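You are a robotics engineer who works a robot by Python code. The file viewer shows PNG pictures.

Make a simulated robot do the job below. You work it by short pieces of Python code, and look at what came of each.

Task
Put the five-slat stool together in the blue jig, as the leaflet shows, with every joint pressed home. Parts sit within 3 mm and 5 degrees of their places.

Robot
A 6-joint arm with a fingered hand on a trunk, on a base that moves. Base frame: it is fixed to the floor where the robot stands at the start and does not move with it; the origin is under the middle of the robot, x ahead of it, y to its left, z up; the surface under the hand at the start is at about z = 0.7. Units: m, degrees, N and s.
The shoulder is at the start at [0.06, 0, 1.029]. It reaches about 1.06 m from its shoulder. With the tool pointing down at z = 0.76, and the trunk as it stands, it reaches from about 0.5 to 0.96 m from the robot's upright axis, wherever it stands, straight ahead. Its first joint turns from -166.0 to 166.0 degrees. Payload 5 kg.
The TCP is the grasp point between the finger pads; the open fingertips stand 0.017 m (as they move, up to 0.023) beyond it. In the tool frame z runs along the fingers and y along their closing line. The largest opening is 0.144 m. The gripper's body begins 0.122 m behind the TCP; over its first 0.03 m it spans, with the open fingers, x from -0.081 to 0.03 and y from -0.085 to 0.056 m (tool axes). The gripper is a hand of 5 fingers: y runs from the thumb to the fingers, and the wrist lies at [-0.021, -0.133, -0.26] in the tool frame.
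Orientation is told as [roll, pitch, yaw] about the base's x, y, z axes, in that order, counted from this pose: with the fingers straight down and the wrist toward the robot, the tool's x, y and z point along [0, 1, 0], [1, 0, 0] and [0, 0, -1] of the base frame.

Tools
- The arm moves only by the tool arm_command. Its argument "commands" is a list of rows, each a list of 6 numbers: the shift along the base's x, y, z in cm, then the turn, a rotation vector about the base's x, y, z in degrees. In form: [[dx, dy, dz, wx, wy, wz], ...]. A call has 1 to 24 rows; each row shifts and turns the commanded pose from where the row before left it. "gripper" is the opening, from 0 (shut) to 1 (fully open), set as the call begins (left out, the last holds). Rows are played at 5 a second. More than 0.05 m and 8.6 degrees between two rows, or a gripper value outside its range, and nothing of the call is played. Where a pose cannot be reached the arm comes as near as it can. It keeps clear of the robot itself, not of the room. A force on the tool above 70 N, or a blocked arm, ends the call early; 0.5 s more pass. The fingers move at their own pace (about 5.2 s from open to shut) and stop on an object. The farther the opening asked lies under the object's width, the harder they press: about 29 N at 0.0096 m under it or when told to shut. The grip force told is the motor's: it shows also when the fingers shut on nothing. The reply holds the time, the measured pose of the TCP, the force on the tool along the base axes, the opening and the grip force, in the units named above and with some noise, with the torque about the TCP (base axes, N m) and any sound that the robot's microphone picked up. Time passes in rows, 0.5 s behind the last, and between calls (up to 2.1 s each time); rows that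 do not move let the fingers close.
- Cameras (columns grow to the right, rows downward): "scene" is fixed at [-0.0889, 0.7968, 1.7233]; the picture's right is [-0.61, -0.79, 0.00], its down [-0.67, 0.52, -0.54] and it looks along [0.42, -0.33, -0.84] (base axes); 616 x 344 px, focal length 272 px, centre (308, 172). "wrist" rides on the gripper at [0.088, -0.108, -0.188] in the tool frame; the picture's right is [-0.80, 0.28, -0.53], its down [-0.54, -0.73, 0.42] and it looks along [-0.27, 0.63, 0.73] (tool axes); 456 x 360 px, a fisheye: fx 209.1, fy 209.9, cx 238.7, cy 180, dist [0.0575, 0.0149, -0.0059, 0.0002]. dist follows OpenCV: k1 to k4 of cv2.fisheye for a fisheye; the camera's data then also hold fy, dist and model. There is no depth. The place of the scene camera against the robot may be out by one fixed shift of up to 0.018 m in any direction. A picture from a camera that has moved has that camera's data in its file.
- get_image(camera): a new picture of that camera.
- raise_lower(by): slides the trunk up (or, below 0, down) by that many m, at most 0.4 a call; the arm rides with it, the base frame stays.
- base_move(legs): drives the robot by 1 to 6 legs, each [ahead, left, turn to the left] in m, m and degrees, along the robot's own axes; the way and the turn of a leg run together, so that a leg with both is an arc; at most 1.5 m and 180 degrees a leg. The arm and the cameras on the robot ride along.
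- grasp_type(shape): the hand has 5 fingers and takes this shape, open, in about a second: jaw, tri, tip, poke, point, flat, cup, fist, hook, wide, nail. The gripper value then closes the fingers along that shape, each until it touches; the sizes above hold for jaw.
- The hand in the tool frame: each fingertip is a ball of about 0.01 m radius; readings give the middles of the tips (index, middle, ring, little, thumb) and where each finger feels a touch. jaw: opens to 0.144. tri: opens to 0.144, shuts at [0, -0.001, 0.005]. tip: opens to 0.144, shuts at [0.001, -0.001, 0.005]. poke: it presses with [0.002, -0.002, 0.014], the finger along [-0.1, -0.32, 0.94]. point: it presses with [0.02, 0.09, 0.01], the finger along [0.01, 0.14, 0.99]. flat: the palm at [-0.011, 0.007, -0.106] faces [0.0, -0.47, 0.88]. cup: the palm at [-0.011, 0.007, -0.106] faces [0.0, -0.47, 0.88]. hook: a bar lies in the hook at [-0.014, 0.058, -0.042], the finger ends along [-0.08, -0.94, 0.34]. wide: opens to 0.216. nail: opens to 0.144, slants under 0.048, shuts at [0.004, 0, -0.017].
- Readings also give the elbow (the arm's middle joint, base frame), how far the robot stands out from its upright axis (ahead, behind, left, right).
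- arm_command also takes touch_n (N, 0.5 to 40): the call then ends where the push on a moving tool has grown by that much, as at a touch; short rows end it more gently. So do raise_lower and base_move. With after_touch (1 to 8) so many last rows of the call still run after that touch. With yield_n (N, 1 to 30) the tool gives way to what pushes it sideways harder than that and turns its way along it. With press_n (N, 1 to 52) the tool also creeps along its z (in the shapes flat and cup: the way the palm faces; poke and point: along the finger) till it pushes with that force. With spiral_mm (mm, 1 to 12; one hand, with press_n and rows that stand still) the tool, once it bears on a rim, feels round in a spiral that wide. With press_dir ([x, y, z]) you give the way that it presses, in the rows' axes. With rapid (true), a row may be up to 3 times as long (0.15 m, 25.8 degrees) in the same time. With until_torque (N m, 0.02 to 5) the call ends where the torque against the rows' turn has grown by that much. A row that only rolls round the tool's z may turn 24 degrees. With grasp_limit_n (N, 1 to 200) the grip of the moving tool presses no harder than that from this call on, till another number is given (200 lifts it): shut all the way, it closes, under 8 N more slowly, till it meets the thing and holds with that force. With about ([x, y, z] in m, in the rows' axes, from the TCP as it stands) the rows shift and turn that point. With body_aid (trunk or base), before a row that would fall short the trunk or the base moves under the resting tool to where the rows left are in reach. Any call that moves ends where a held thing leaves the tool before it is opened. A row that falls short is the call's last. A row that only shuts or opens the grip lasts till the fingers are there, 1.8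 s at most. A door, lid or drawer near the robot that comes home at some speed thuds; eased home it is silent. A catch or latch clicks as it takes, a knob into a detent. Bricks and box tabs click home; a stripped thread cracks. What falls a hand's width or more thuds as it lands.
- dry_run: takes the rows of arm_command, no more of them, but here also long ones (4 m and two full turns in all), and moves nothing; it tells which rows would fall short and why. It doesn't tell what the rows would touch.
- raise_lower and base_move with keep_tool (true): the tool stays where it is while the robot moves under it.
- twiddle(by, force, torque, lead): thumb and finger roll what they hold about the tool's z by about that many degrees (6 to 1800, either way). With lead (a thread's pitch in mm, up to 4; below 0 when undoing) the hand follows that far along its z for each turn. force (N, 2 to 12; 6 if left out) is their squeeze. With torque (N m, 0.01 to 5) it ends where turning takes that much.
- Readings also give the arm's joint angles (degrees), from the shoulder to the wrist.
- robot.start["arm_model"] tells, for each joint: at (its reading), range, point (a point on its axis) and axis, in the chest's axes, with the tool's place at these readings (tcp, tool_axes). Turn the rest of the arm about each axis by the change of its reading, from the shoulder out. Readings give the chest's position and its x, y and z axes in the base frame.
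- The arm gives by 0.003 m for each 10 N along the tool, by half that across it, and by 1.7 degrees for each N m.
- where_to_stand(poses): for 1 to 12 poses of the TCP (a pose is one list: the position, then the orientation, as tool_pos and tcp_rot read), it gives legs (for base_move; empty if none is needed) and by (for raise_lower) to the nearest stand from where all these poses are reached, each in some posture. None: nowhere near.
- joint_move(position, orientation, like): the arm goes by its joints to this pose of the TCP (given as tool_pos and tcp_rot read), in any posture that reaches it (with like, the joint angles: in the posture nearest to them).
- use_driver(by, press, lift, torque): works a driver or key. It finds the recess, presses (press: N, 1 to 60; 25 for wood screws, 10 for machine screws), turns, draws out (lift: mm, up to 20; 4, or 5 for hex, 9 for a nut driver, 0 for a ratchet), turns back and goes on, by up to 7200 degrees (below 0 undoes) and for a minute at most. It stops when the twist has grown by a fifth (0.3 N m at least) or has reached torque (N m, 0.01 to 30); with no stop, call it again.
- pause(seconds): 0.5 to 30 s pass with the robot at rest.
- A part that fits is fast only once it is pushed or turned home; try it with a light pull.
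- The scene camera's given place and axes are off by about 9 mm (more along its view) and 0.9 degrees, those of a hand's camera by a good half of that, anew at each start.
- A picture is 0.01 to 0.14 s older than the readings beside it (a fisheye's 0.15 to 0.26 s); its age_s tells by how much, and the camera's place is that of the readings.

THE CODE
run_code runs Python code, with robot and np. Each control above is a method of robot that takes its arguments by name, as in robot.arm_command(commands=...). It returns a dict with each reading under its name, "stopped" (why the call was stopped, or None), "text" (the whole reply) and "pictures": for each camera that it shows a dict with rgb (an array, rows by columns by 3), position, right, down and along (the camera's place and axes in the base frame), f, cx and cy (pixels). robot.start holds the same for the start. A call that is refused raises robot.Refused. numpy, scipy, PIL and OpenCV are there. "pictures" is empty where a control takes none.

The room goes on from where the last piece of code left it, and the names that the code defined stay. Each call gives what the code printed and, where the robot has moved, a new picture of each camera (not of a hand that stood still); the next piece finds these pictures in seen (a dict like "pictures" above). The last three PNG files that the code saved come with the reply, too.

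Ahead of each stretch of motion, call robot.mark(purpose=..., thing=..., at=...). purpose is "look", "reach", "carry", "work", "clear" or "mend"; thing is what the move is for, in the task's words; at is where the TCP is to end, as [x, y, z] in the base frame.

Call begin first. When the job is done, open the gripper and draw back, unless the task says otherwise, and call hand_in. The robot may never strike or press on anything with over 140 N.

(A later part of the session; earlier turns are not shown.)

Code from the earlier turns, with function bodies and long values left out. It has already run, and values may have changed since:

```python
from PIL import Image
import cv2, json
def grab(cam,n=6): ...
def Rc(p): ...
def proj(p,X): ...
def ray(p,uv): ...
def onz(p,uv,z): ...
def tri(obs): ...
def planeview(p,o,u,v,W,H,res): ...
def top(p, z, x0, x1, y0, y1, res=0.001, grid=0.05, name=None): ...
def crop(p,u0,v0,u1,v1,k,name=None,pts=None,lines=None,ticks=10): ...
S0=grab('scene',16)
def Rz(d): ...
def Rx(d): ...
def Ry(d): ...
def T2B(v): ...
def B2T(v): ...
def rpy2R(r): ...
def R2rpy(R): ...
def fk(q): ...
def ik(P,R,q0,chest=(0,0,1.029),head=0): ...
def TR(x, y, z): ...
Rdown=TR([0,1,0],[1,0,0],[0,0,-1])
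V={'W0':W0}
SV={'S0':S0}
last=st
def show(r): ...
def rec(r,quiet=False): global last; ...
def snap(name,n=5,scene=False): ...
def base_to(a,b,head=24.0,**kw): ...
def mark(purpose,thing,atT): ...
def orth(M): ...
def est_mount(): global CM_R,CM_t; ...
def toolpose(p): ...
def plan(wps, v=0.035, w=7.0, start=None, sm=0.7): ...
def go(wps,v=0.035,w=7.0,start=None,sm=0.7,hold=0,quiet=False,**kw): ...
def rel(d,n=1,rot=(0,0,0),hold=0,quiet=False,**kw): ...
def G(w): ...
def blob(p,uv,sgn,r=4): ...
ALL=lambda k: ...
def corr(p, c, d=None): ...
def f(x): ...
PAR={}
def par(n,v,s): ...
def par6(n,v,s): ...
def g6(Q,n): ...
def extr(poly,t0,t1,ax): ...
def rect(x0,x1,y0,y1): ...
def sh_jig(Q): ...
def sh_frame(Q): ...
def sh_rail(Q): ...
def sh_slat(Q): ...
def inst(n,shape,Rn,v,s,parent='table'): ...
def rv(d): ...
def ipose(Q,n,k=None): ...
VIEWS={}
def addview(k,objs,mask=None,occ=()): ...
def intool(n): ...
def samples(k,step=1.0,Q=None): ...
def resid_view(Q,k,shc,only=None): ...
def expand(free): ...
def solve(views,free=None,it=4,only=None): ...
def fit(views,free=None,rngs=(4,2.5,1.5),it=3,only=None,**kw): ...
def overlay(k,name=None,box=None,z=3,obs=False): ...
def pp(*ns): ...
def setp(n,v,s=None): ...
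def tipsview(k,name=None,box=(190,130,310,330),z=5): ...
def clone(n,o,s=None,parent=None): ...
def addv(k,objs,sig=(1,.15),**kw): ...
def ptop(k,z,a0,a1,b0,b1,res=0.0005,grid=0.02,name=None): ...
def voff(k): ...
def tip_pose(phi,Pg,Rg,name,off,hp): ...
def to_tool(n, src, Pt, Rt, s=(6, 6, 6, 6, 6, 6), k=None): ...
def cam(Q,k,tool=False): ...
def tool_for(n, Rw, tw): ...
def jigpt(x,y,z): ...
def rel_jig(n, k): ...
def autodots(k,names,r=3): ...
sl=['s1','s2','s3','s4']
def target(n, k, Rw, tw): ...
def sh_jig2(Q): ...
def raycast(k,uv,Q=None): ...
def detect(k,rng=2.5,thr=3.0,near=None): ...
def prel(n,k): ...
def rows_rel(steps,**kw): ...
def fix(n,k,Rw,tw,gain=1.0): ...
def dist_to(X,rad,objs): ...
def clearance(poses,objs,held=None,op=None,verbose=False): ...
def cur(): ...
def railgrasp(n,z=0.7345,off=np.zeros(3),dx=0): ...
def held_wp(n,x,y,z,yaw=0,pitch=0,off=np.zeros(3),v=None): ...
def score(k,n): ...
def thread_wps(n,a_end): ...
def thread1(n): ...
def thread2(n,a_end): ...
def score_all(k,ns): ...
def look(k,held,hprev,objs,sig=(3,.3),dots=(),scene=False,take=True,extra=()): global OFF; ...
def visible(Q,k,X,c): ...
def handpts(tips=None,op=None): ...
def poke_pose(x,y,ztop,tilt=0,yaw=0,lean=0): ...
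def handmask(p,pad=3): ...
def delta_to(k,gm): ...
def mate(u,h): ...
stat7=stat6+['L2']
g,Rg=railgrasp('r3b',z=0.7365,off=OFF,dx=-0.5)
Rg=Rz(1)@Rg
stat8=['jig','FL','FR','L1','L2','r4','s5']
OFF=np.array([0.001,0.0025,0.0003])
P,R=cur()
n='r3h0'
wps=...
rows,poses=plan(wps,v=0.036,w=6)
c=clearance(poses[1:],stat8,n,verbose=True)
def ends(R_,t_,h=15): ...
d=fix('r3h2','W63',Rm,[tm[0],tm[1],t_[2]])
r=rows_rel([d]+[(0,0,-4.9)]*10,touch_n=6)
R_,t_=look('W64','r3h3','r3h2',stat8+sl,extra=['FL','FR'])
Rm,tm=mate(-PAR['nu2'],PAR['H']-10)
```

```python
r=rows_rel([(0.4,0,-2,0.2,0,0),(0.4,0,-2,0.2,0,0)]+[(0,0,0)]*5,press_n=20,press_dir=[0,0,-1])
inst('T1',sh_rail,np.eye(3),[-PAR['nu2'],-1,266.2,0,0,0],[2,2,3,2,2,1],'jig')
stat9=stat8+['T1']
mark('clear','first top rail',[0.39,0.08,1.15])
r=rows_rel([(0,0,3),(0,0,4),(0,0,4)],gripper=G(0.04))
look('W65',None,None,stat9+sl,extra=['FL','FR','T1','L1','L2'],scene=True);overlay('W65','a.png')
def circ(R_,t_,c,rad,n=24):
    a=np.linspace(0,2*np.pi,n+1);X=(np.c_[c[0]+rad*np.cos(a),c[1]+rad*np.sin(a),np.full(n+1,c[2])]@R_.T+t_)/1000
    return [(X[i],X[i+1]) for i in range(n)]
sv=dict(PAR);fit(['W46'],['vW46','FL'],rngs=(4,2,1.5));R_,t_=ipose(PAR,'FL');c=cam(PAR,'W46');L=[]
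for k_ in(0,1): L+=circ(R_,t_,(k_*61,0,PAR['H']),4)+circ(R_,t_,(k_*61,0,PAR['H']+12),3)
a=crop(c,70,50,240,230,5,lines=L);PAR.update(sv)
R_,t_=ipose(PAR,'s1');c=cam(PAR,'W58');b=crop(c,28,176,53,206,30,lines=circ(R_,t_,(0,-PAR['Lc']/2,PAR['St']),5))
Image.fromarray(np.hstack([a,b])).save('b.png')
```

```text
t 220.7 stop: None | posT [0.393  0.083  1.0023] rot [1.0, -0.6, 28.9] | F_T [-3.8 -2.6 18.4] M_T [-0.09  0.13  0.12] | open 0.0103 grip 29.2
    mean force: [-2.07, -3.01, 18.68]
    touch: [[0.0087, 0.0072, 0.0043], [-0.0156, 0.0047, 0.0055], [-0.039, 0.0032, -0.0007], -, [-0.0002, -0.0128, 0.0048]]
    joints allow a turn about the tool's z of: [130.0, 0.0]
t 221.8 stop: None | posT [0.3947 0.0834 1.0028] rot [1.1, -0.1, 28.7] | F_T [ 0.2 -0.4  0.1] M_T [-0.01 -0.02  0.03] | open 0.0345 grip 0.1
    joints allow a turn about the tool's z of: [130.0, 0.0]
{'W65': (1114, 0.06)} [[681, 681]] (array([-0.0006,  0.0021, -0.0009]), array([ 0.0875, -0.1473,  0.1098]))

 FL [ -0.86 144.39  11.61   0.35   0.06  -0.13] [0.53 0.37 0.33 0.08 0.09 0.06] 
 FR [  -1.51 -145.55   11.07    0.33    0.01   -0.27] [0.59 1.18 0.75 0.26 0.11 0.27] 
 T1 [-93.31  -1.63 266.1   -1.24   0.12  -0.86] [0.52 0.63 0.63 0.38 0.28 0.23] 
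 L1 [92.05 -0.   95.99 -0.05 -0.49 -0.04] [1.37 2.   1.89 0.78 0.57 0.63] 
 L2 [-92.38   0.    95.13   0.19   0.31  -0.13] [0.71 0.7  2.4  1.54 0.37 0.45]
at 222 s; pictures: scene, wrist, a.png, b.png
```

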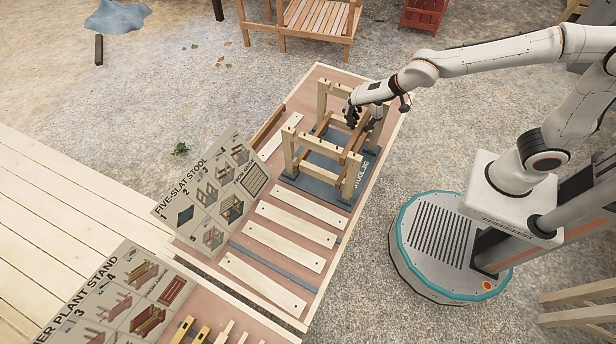

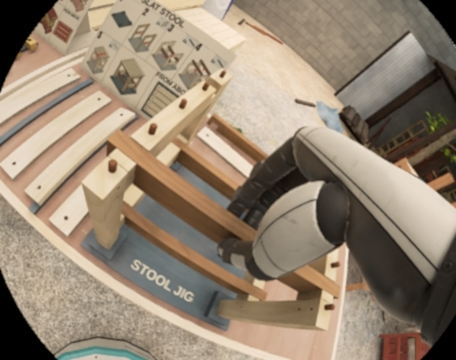

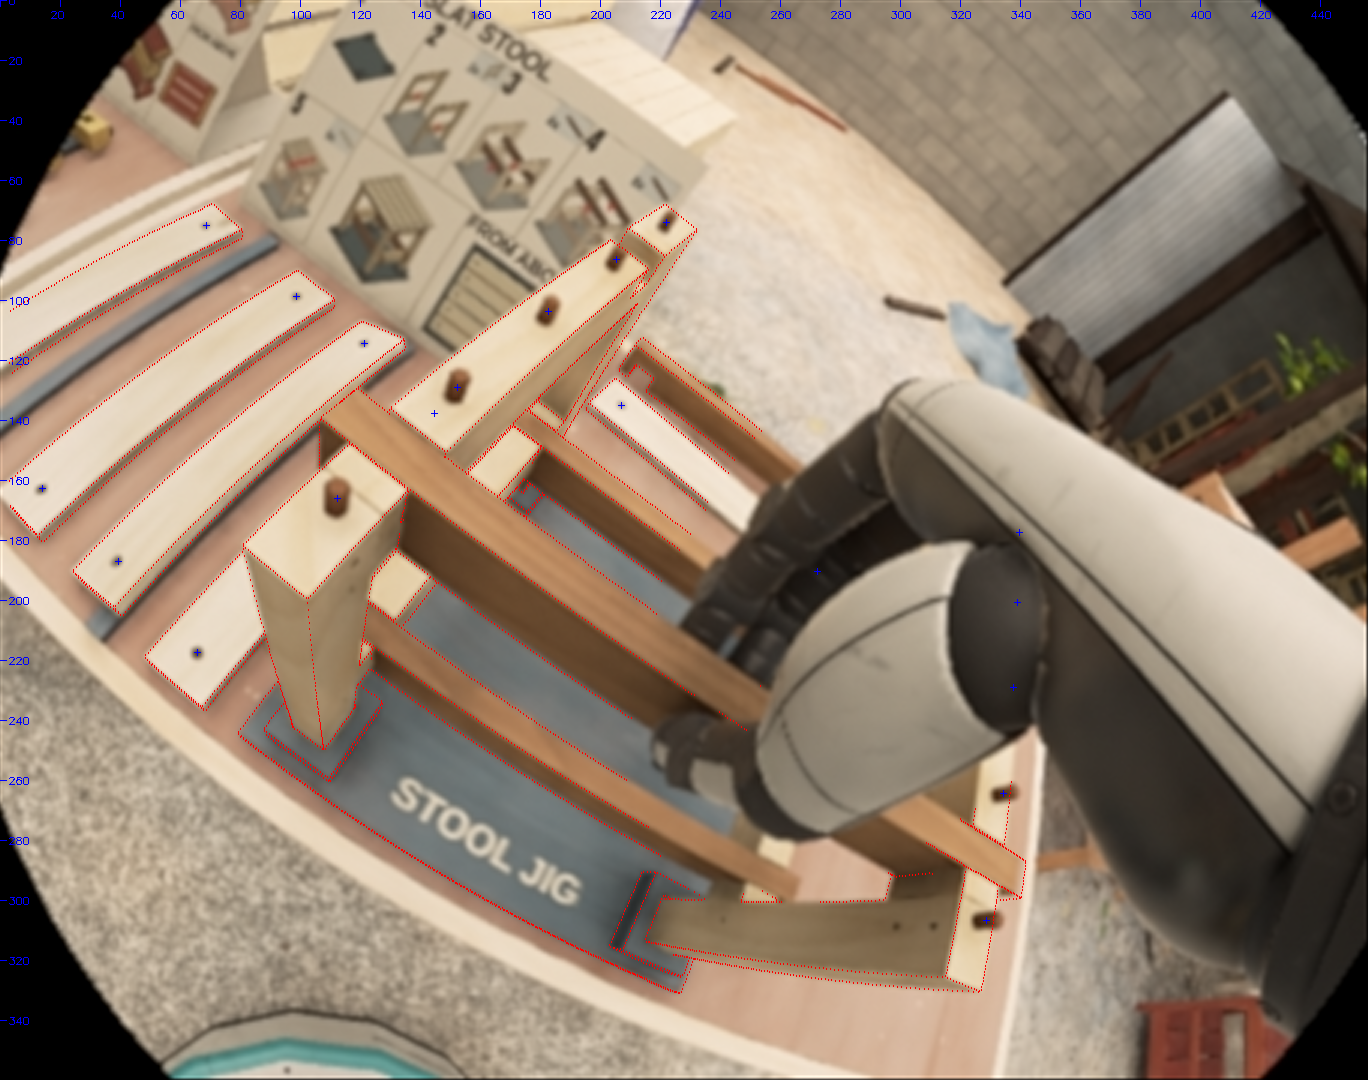

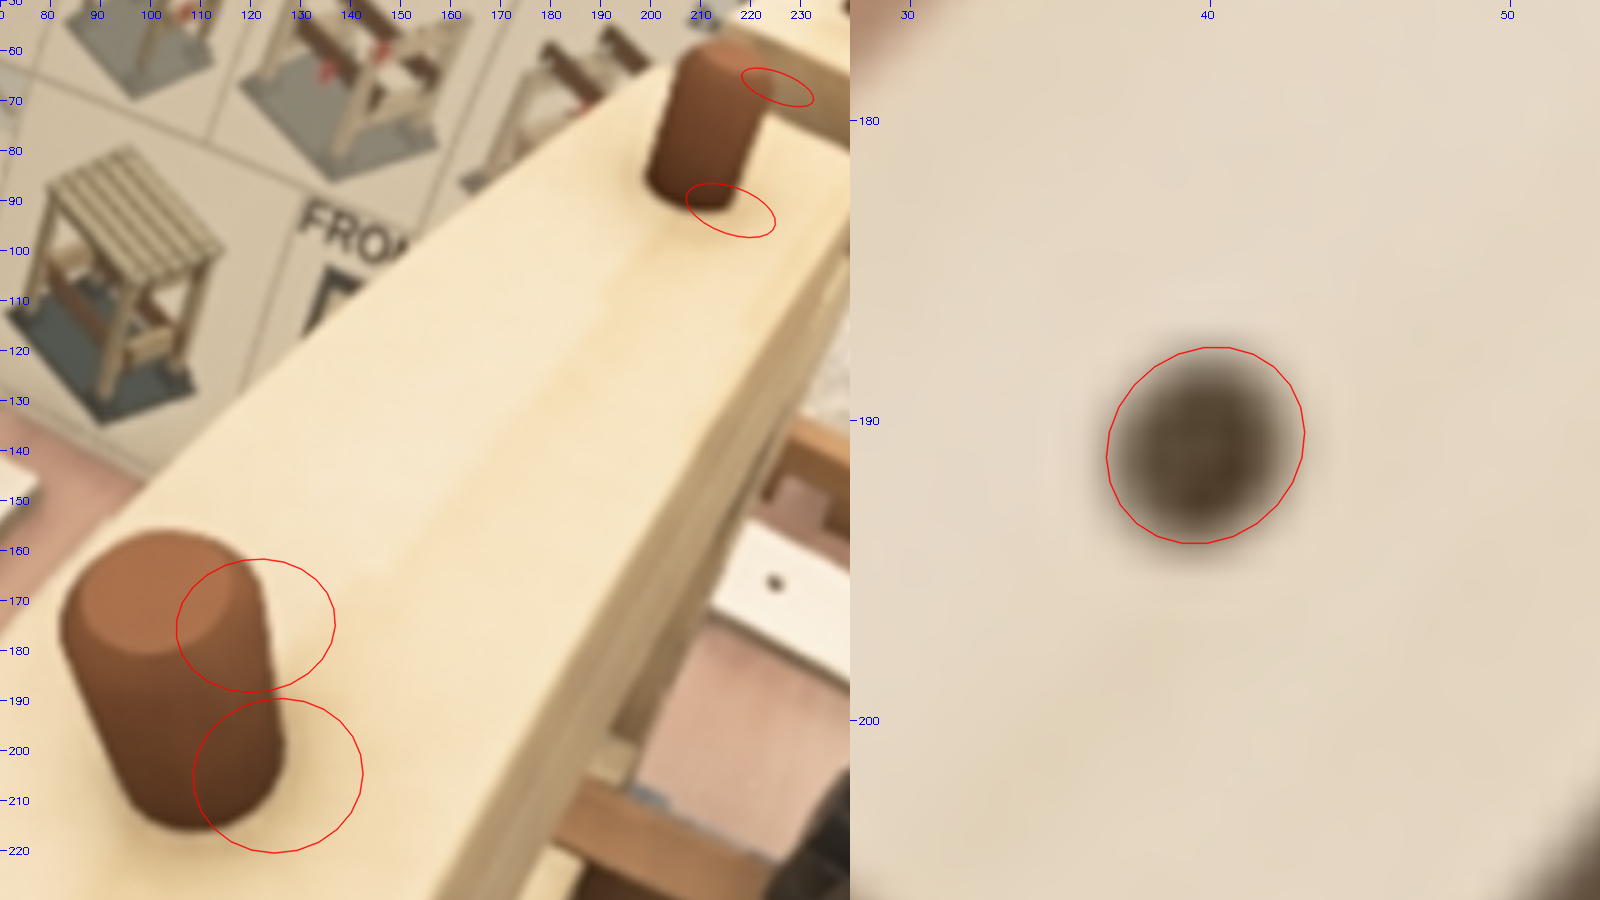

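```python
def scene_mask(k):
    # mask of the robot's arm and hand in the scene picture
    p=V[k];P,R=toolpose(p);rd=p['read'];S=handpts(rd['fingertips']);X=B2T(S[:,:3]@R.T+P);rad=S[:,3]+0.008
    pts=fk(rd['joint angles'])[2]@np.array(rd['chest axes'])+rd['chest position'];pts=B2T(pts)
    for a,b,r_ in((0,1,0.11),(1,3,0.10),(3,4,0.1),(4,5,0.075)):
        Y=np.linspace(pts[a],pts[b],14);X=np.r_[X,Y];rad=np.r_[rad,[r_]*14]
    Y=np.linspace(B2T(P+R@[0.09,-0.11,-0.19]),B2T(P+R@[0,-0.09,-0.19]),5);X=np.r_[X,Y];rad=np.r_[rad,[0.025]*5]
    c=corr(S0,g6(PAR,'sc'));uv=proj(c,X);z=(X-c['position'])@c['along'];an=np.linspace(0,2*np.pi,14)
    return [np.c_[q[0]+271*r_/z_*1.1*np.cos(an),q[1]+271*r_/z_*1.1*np.sin(an)] for q,z_,r_ in zip(uv,z,rad) if z_>0.1]
def adds(k,objs): addview('S:'+k,objs,mask=scene_mask(k)+[[(148,212),(233,121),(276,176),(213,262)]])
adds('W65',stat9+sl)
setp('T1.5',-0.1,0.25);setp('T1.3',0,2);setp('T1.0',-92.5,1)
print(fit(['W65','S:W65'],['vW65','sc','T1','FL','FR','L1','L2'],rngs=(2,1.5,1.5)));pp('T1','FL','FR','L1','L2','sc')
overlay('S:W65','b.png',box=(265,70,400,215),z=7)
Image.fromarray(np.hstack([crop(V['W65'],285,255,355,335,10),overlay('W65',box=(285,255,355,335),z=10,obs=True)])).save('a.png')
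```

```text
{'W65': (1099, 0.06), 'S:W65': (628, 0.07)}

 T1 [-93.12  -2.46 266.96  -0.54  -0.23  -0.41] [0.45 0.41 0.47 0.19 0.24 0.12] 
 FL [ -0.1  144.61  11.1    0.32   0.01  -0.11] [0.45 0.3  0.31 0.07 0.08 0.06] 
 FR [  -1.15 -145.53   11.2     0.22    0.05   -0.16] [0.53 0.82 0.69 0.18 0.1  0.17] 
 L1 [91.82 -0.45 96.56 -0.1  -0.62 -0.16] [0.68 1.28 0.94 0.45 0.46 0.29] 
 L2 [-92.17  -0.    95.72   0.52   0.29   0.02] [0.69 0.69 2.34 0.82 0.36 0.26] 
 sc [  2.64 -11.35  -2.01   0.51   0.01   0.23] [1.6  1.3  0.72 0.06 0.08 0.05]
at 222 s; pictures: b.png, a.png
```

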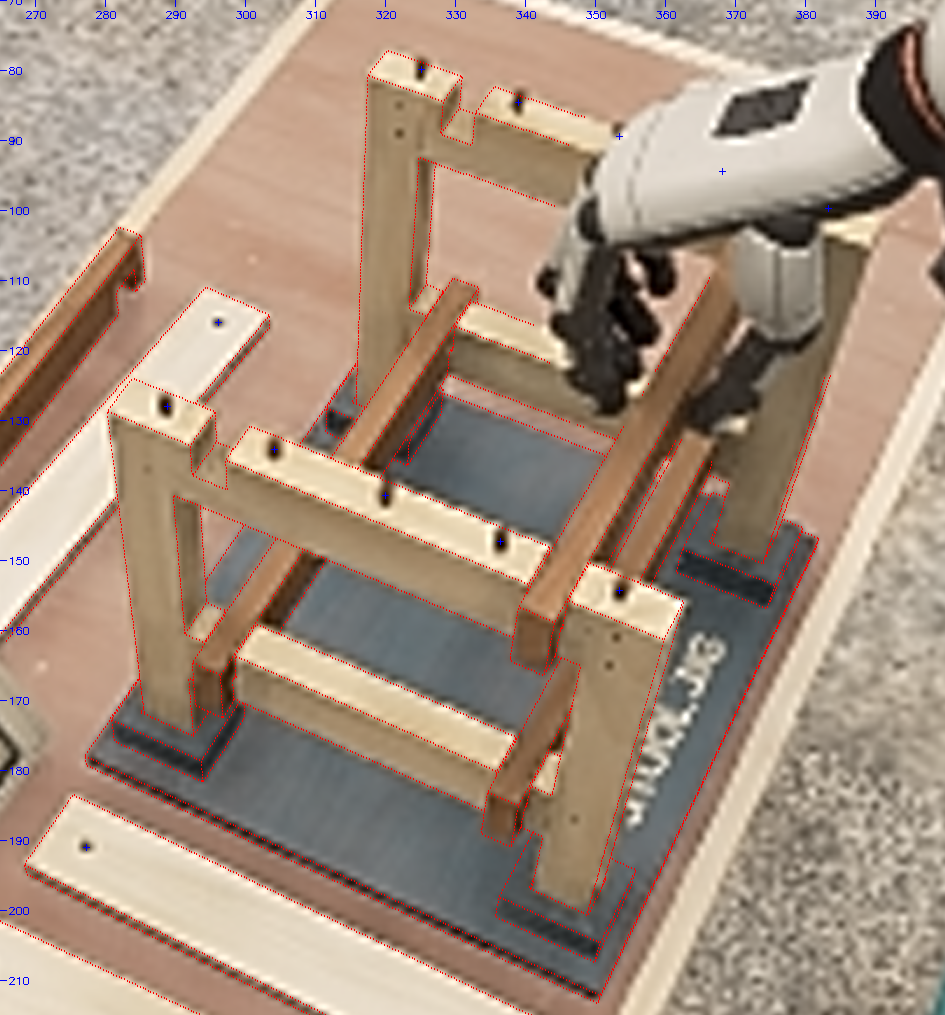

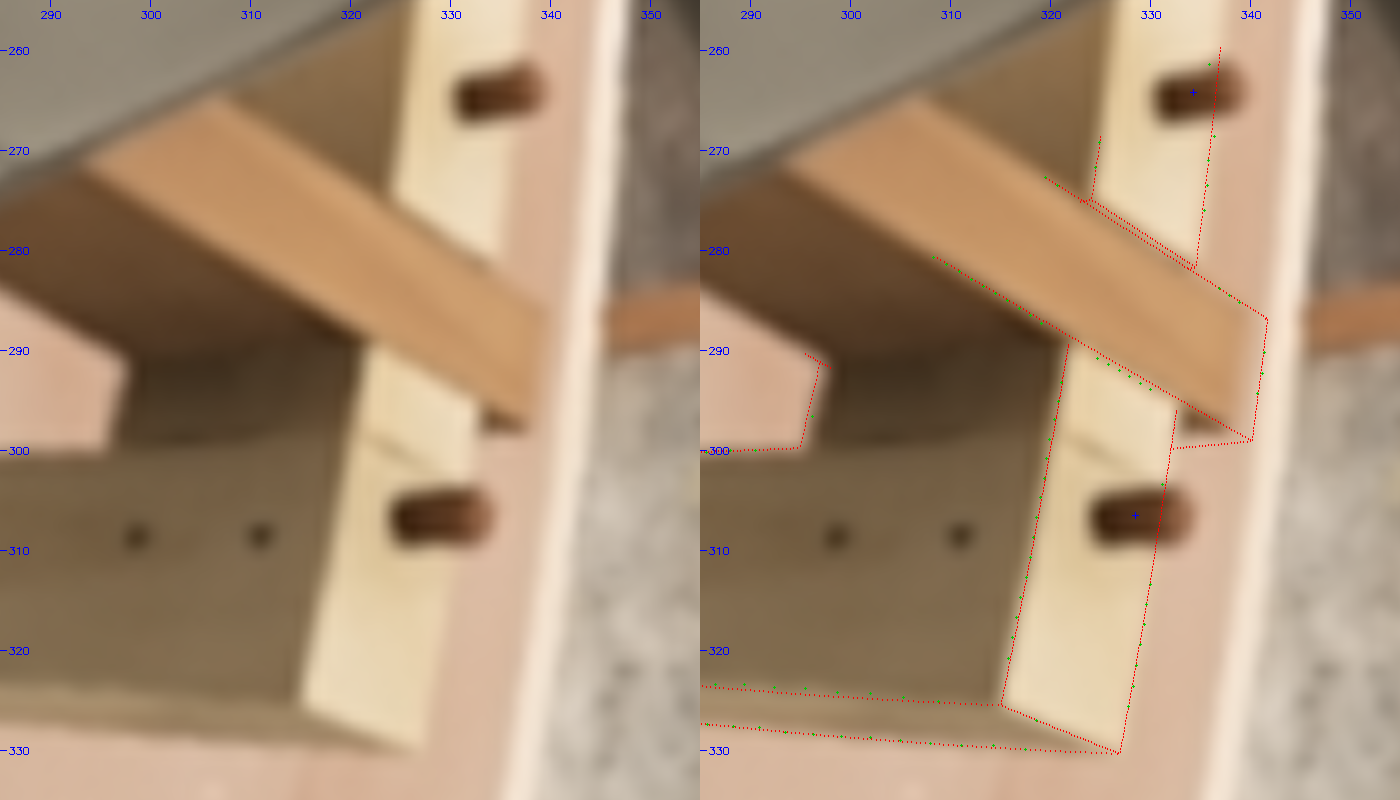

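```python
for i,v_ in enumerate([-92.6,-1.5,266.2,0,0,-0.1]): PAR['T1.%d'%i]=v_
print(fit(['W65','S:W65'],['vW65','T1','FL','FR'],rngs=(1.2,1.0)));pp('T1')
def armclear(poses,objs,chest=None,q=None,step=2):
    chest=np.array(last['chest position'] if chest is None else chest);q=last['joint angles'] if q is None else q;out=[]
    for P_,R_ in list(poses[::step])+[poses[-1]]:
        q,e,pts=ik(T2B(P_),R_,q,chest,24.2);pts=B2T(pts)
        X=np.r_[np.linspace(pts[4],pts[5],20),np.linspace(pts[3],pts[4],6),np.linspace(pts[1],pts[3],12)];rad=np.r_[np.linspace(0.055,0.055,20),[0.075]*6,[0.075]*12]
        out.append((dist_to(X,rad,objs)[:2],round(e),q.round().astype(int).tolist()))
    return out
chN=T2B([-0.035,0.06,1.175])
for nm,P_,ob in(('s5',[0.775,0.055,0.718],stat9),('r4',[0.852,0.058,0.737],stat9),('pass',[0.85,-0.1,0.83],stat9),('pass2',[0.82,-0.2,0.83],stat9),('down',[0.66,-0.34,0.718],stat9),('down2',[0.55,-0.34,0.718],stat9),('T2',[0.576,0.08,1.003],stat9),('far',[0.606,0.08,1.03],stat9)):
    print(nm,armclear([(np.array(P_),Rdown)],ob,chN,[0,50,0,60,0,30,0])[-1])
```

```text
{'W65': (1091, 0.06), 'S:W65': (633, 0.07)}

 T1 [-92.54  -2.18 265.65  -0.05  -0.07  -0.15] [0.36 0.38 0.78 0.32 0.23 0.17] 
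s5 ((37.0, 'FR'), 0, [3, 66, 0, 77, 88, 2, -91])
r4 ((50.8, 'FR'), 0, [2, 75, 0, 54, 1, 16, -10])
pass ((60.2, 'FR'), 0, [15, 69, 0, 52, 14, 28, -39])
pass2 ((105.2, 'FR'), 0, [23, 70, 0, 51, 21, 33, -54])
down ((146.6, 'T1'), 0, [40, 71, 0, 66, 54, 30, -101])
down2 ((172.7, 'T1'), 0, [47, 62, 0, 87, 74, 31, -129])
T2 ((200.3, 'T1'), 0, [0, 9, 0, 125, -2, 11, -4])
far ((232.9, 'T1'), 0, [0, 11, 0, 118, -4, 17, -5])
at 222 s; pictures: none, as the robot has not moved
```

```python
for zc in(1.029,):
  chN=T2B([-0.04,0.06,zc])
  for nm,P_,ob in(('s5',[0.775,0.055,0.718],stat9),('r4',[0.852,0.058,0.737],stat9),('pass',[0.84,-0.05,0.83],stat9),('pass',[0.84,-0.1,0.83],stat9),('pass2',[0.82,-0.2,0.83],stat9),('down',[0.70,-0.34,0.718],stat9),('down2',[0.6,-0.34,0.718],stat9),('T2',[0.576,0.08,1.003],stat9),('far',[0.606,0.08,1.03],stat9),('up',[0.8,0.06,1.07],stat9)):
    print(nm,armclear([(np.array(P_),Rdown)],ob,chN,[0,50,0,60,0,30,0])[-1])
print(robot.get_image(camera='wrist')['text'],last['robot x, y, heading'],B2T(last['chest position']))
```

```text
s5 ((37.1, 'FR'), 0, [3, 50, 0, 83, 5, 12, -13])
r4 ((47.0, 'FR'), 0, [2, 60, 0, 60, -4, 26, -11])
pass ((46.3, 'FR'), 0, [11, 53, 0, 60, 3, 37, -29])
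pass ((48.8, 'FR'), 0, [15, 55, 0, 55, 6, 40, -35])
pass2 ((84.6, 'FR'), 0, [23, 59, 0, 50, 10, 45, -48])
down ((91.9, 'T1'), 0, [38, 60, 0, 63, 32, 38, -79])
down2 ((137.3, 'T1'), 0, [44, 49, 0, 85, 48, 34, -98])
T2 ((200.3, 'T1'), 0, [0, -2, 0, 114, -9, 35, -9])
far ((232.9, 'T1'), 0, [0, 2, 0, 106, -10, 40, -11])
up ((196.6, 'FR'), 0, [2, 35, 0, 55, -15, 61, -19])
taken [-0.1784, -0.1636, 24.1] [-0.2312 -0.079   1.0284]
at 222 s; pictures: none, as the robot has not moved
```

```python
def handplane(k,x=0.0):
    P,R=VIEWS[k]['tool'];P=P+voff(k)[0];c=corr(SV[k],g6(PAR,'sc'));res=0.0004
    im=planeview(c,P+R@[x,0.12,-0.2],-R[:,1],R[:,2],500,600,res).copy()
    for y in np.arange(-0.06,0.121,0.02):
        cv2.putText(im,'%d'%round(y*1000),(int((0.12-y)/res)-8,10),0,0.35,(0,0,255),1)
        for z in np.arange(-0.18,0.03,0.02): cv2.drawMarker(im,(int((0.12-y)/res),int((z+0.2)/res)),(255,0,0) if abs(z)<1e-6 else (0,0,255),cv2.MARKER_CROSS,5,1)
    cv2.putText(im,k+' %.3f'%V[k]['read']['opening'],(5,590),0,0.5,(255,0,0),1)
    return im
Image.fromarray(np.hstack([handplane('W65',0.005),handplane('W31',0.005),handplane('W38',0.005)])).save('a.png')
```

```text
at 222 s; pictures: a.png
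```

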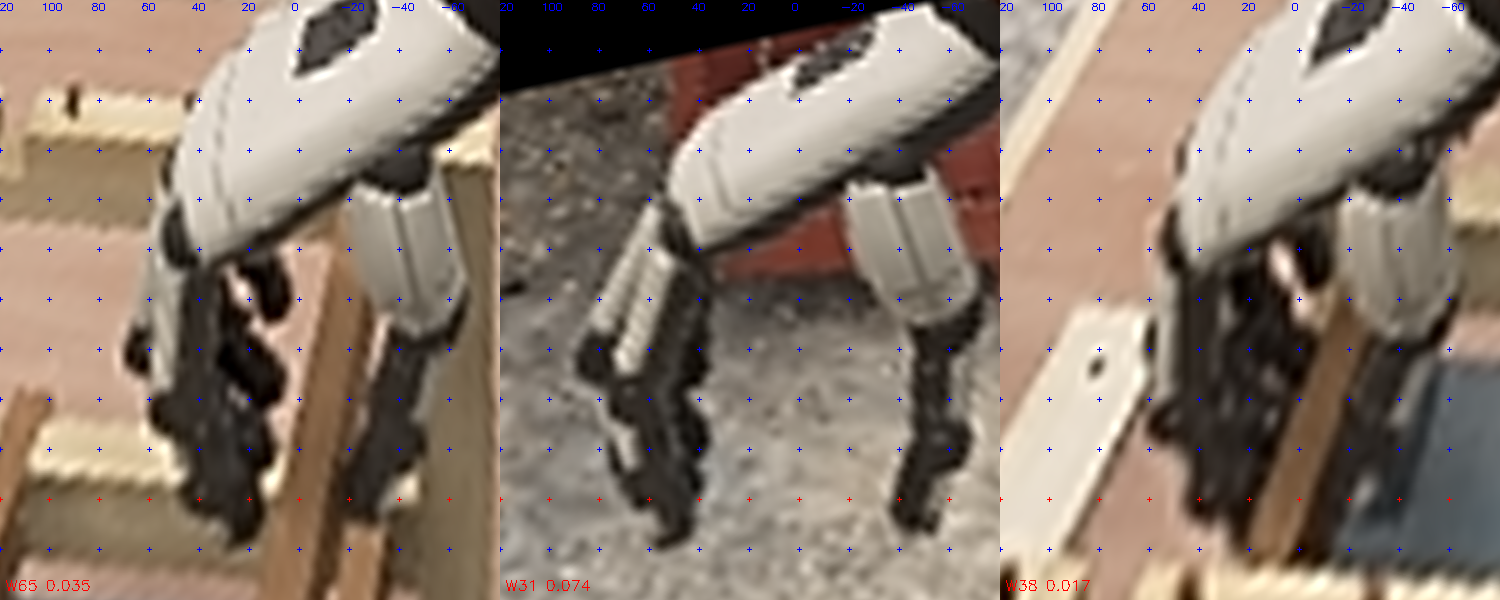

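```python
P,R=cur()
r=go([(P+[0,0,0.03],R,0.02),([0.45,-0.03,1.075],Rz(-3)@Rdown)],v=0.03)
mark('reach','far slat, fetched early before the far top rail blocks it',[0.775,0.047,0.718])
r=base_to(-0.04,0.06)
r=rec(robot.grasp_type(shape='tip'))
g=np.array([PAR['s5.0'],PAR['s5.1'],718])/1000-[0.001,0.002,0];Rg=Rz(PAR['s5.5'])@Rdown
wps=[([0.765,0.05,1.04],Rg),(g+[0,0,0.06],Rg)]
rows,poses=plan(wps,v=0.035);d=robot.dry_run(commands=rows[:24]);print(len(rows),d['text']);c=clearance(poses,stat9,verbose=True,op=0.066)
for x in armclear(poses,stat9,step=4): print(x)
if c[0]>10 and d['text'].startswith('every'):
    r=go(wps,v=0.035,gripper=G(0.066),hold=1);print(r['fingertips'])
    look('W66',None,None,stat9+sl,scene=True,dots=['s5']);overlay('W66','a.png');Image.fromarray(handplane('W66')).save('b.png')
```

```text
t 224.2 stop: None | posT [ 0.4469 -0.0304  1.0754] rot [-0.3, -0.1, 21.3] | F_T [-0.6 -0.1  0.5] M_T [-0.   -0.01  0.  ] | open 0.0397 grip 0.0
    joints allow a turn about the tool's z of: [110.0, -110.0]
t 226.0 stop: None | posT [0.6339 0.1109 1.0775] rot [-0.3, -0.2, 21.4] | F_T [ 0.1 -0.3  0.8] M_T [ 0.   -0.04 -0.01] | open 0.0397 grip 0.0
t 226.9 stop: None | posT [0.6347 0.1116 1.0766] rot [-0.3, -0.1, 21.4] | F_T [-0.9  0.6  0.1] M_T [-0.04  0.02 -0.01] | open 0.136 grip 0.0
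14 every row is in reach
fingertips at the last pose, as now bent (base frame): [[0.765, 0.386, 0.773], [0.688, 0.342, 0.844], [0.692, 0.32, 0.855], [0.696, 0.304, 0.865], [0.611, 0.327, 0.774]]
hand clearance (27.5, 'r4', 0) at row 14.0 pt [0.001 0.043 0.004 0.01 ]
[98.2, 100.1, 106.1, 116.4, 129.7, 127.1, 126.5, 122.8, 100.0, 79.2, 67.6, 52.9, 47.2, 34.4, 27.5] []
((261.1, 'FR'), 0, [-4, 6, 0, 95, -19, 49, -3])
((238.4, 'FR'), 0, [1, 21, 0, 79, -15, 50, -10])
((163.1, 'FR'), 0, [3, 32, 0, 78, -11, 39, -9])
((53.5, 'FR'), 0, [3, 41, 0, 83, -6, 22, -4])
((38.8, 'FR'), 0, [3, 44, 0, 83, -6, 18, -3])
t 232.6 stop: None | posT [0.7746 0.0444 0.7771] rot [-0.1, -0.1, 21.2] | F_T [ 0.5 -0.1  0.4] M_T [-0.02  0.01 -0.03] | open 0.0646 grip 0.0
    joints allow a turn about the tool's z of: [0.0, 0.0]
[[-0.0004, 0.0426, 0.0058], [-0.0128, -0.0049, -0.0672], [-0.0357, -0.0101, -0.079], [-0.0517, -0.0111, -0.0887], [0.0, -0.0448, 0.0048]]
W66 s5 1 [0.1 0. ]
{'W66': (352, 0.06)} [[186, 186]] (array([-0.    ,  0.0038,  0.0018]), array([ 0.0288,  0.0446, -0.1301]))
at 233 s; pictures: scene, wrist, a.png, b.png
```

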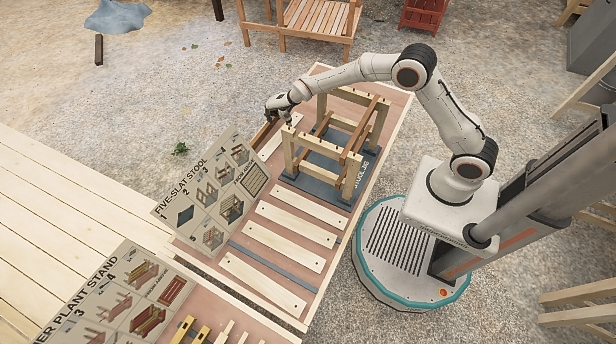

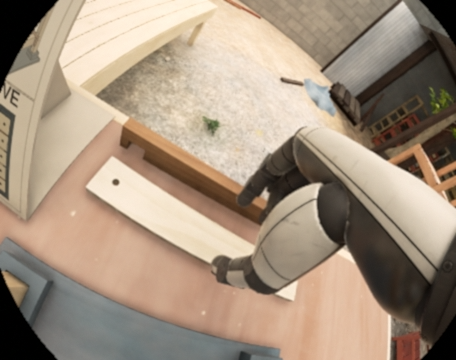

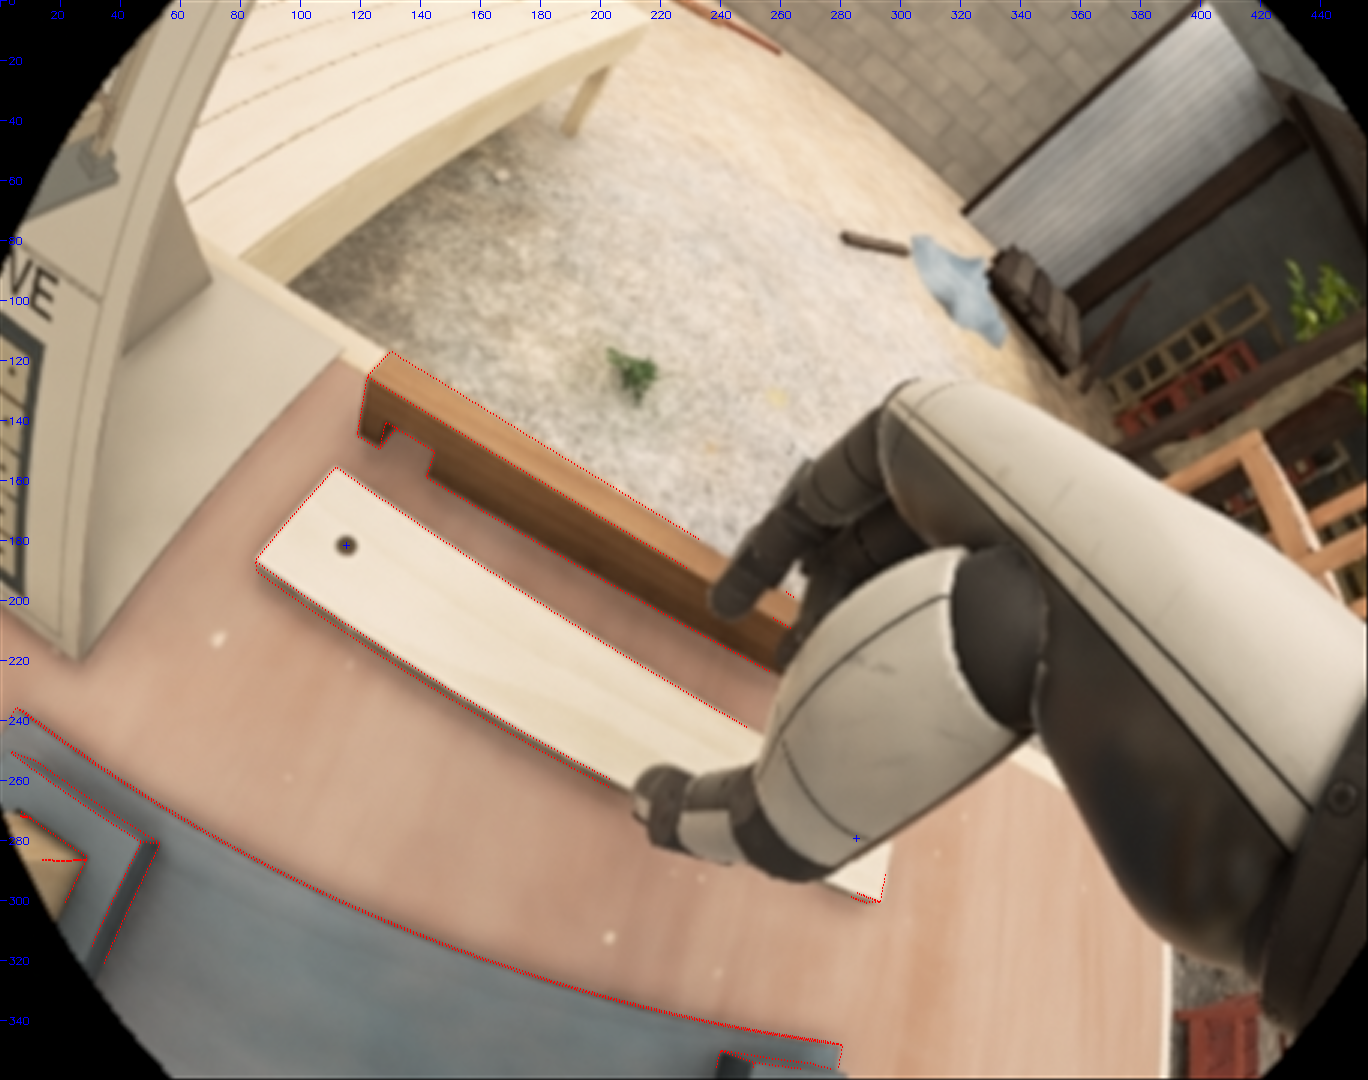

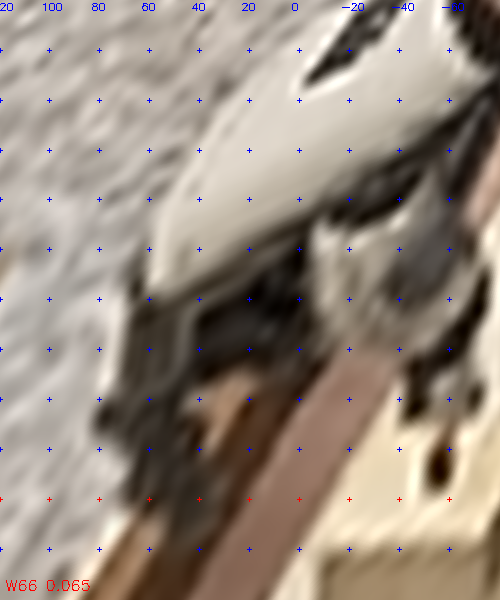

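```python
import inspect
snap('W67',scene=True)
print(V['W67'].keys())
print(last['text'] if 'text' in last else last)
Image.fromarray(crop(SV['W67'],0,0,616,344,2.5,ticks=20)).save('s.png')
Image.fromarray(crop(V['W67'],0,0,456,360,3,ticks=20)).save('w.png')
```

```text
dict_keys(['position', 'right', 'down', 'along', 'f', 'cx', 'cy', 'fy', 'dist', 'model', 'age_s', 'rgb', 'all', 'read'])
clock: 232.6
tool_pos: [0.6896, 0.3556, 0.7771]
tcp_rot: [-0.1, -0.1, 21.2]
contact_force: [0.5, 0.1, 0.4]
torque: [-0.02, 0.0, -0.03]
opening: 0.0646
finger_force: 0.0
shape: tip
fingertips: [[-0.0004, 0.0426, 0.0058], [-0.0128, -0.0049, -0.0672], [-0.0357, -0.0101, -0.079], [-0.0517, -0.0111, -0.0887], [0.0, -0.0448, 0.0048]]
joint angles: [3.3, 43.8, 0.0, 83.5, -4.8, 17.9, -4.2]
elbow: [0.2453, 0.1586, 1.2567]
joints allow a turn about the tool's z of: [0.0, 0.0]
trunk travel left (down, up): [-0.438, 0.152]
robot x, y, heading: [-0.0614, 0.037, 24.4]
stands out: [0.893, 0.319, 0.319, 0.319]
chest position: [-0.0635, 0.0375, 1.0283]
chest axes: [[0.9099, 0.4149, -0.0017], [-0.4149, 0.9099, -0.0003], [0.0014, 0.001, 1.0]]
at 233 s; pictures: s.png, w.png
```

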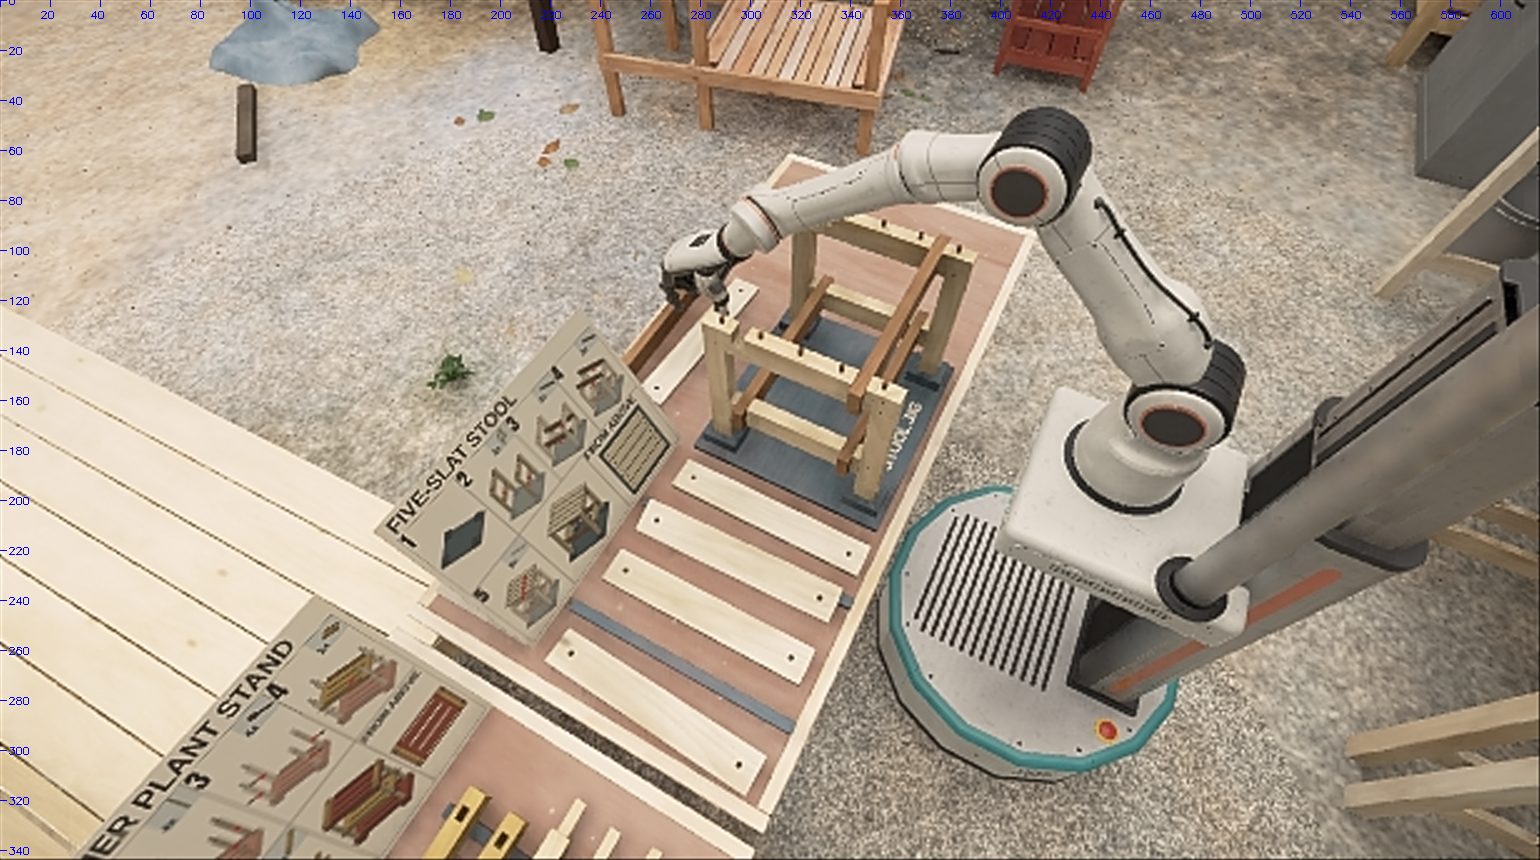

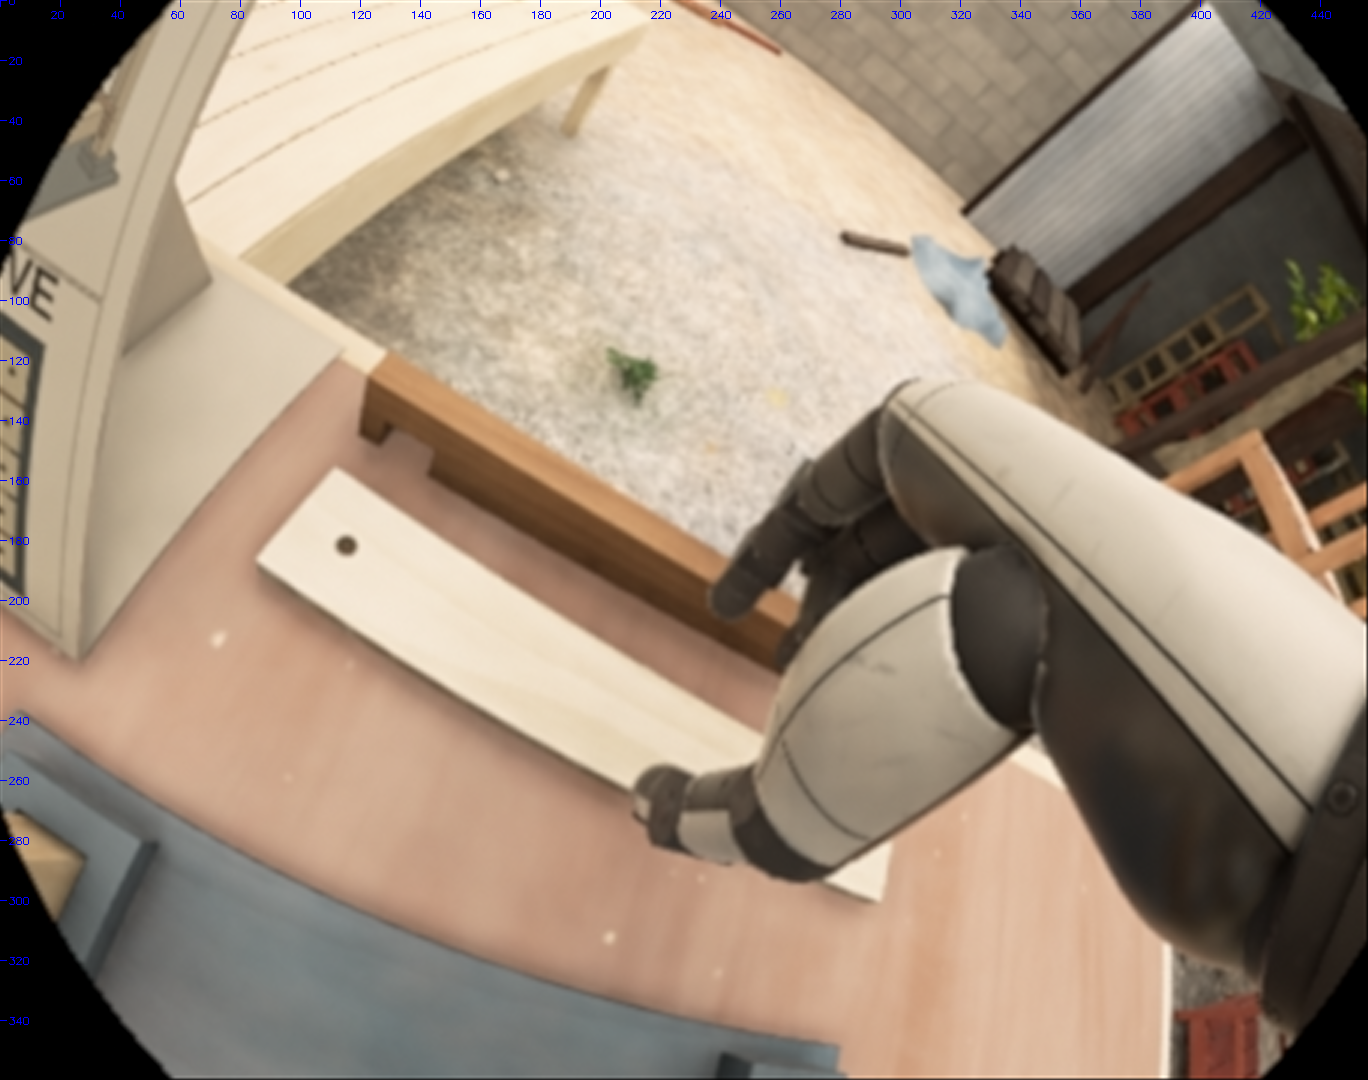

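```python
look('W67',None,None,stat9,dots=['s5'],take=False)
pp('s5','r4')
P,R=cur();print(P)
R5,t5=ipose(PAR,'s5');print(delta_to('W67',t5/1000))
im=handplane('W67');Image.fromarray(cv2.resize(im,None,fx=1.6,fy=1.6)).save('h.png')
overlay('W67','o.png',(60,90,340,330),4);
```

```text
W67 s5 1 [0.1 0. ]
{'W67': (353, 0.06)} [[186, 186]] (array([-0.0001,  0.0038,  0.0018]), array([ 0.0195,  0.032 , -0.1355]))

 s5 [775.51  47.38   0.     0.     0.    -3.16] [0.94 0.85 0.   0.   0.   0.12] 
 r4 [851.24  51.31   0.     0.     0.     0.81] [1.07 1.18 0.   0.   0.   0.12] 
[0.7752 0.0447 0.7772]
[ -0.1944  -1.5222 -78.5257]
at 233 s; pictures: h.png, o.png
```

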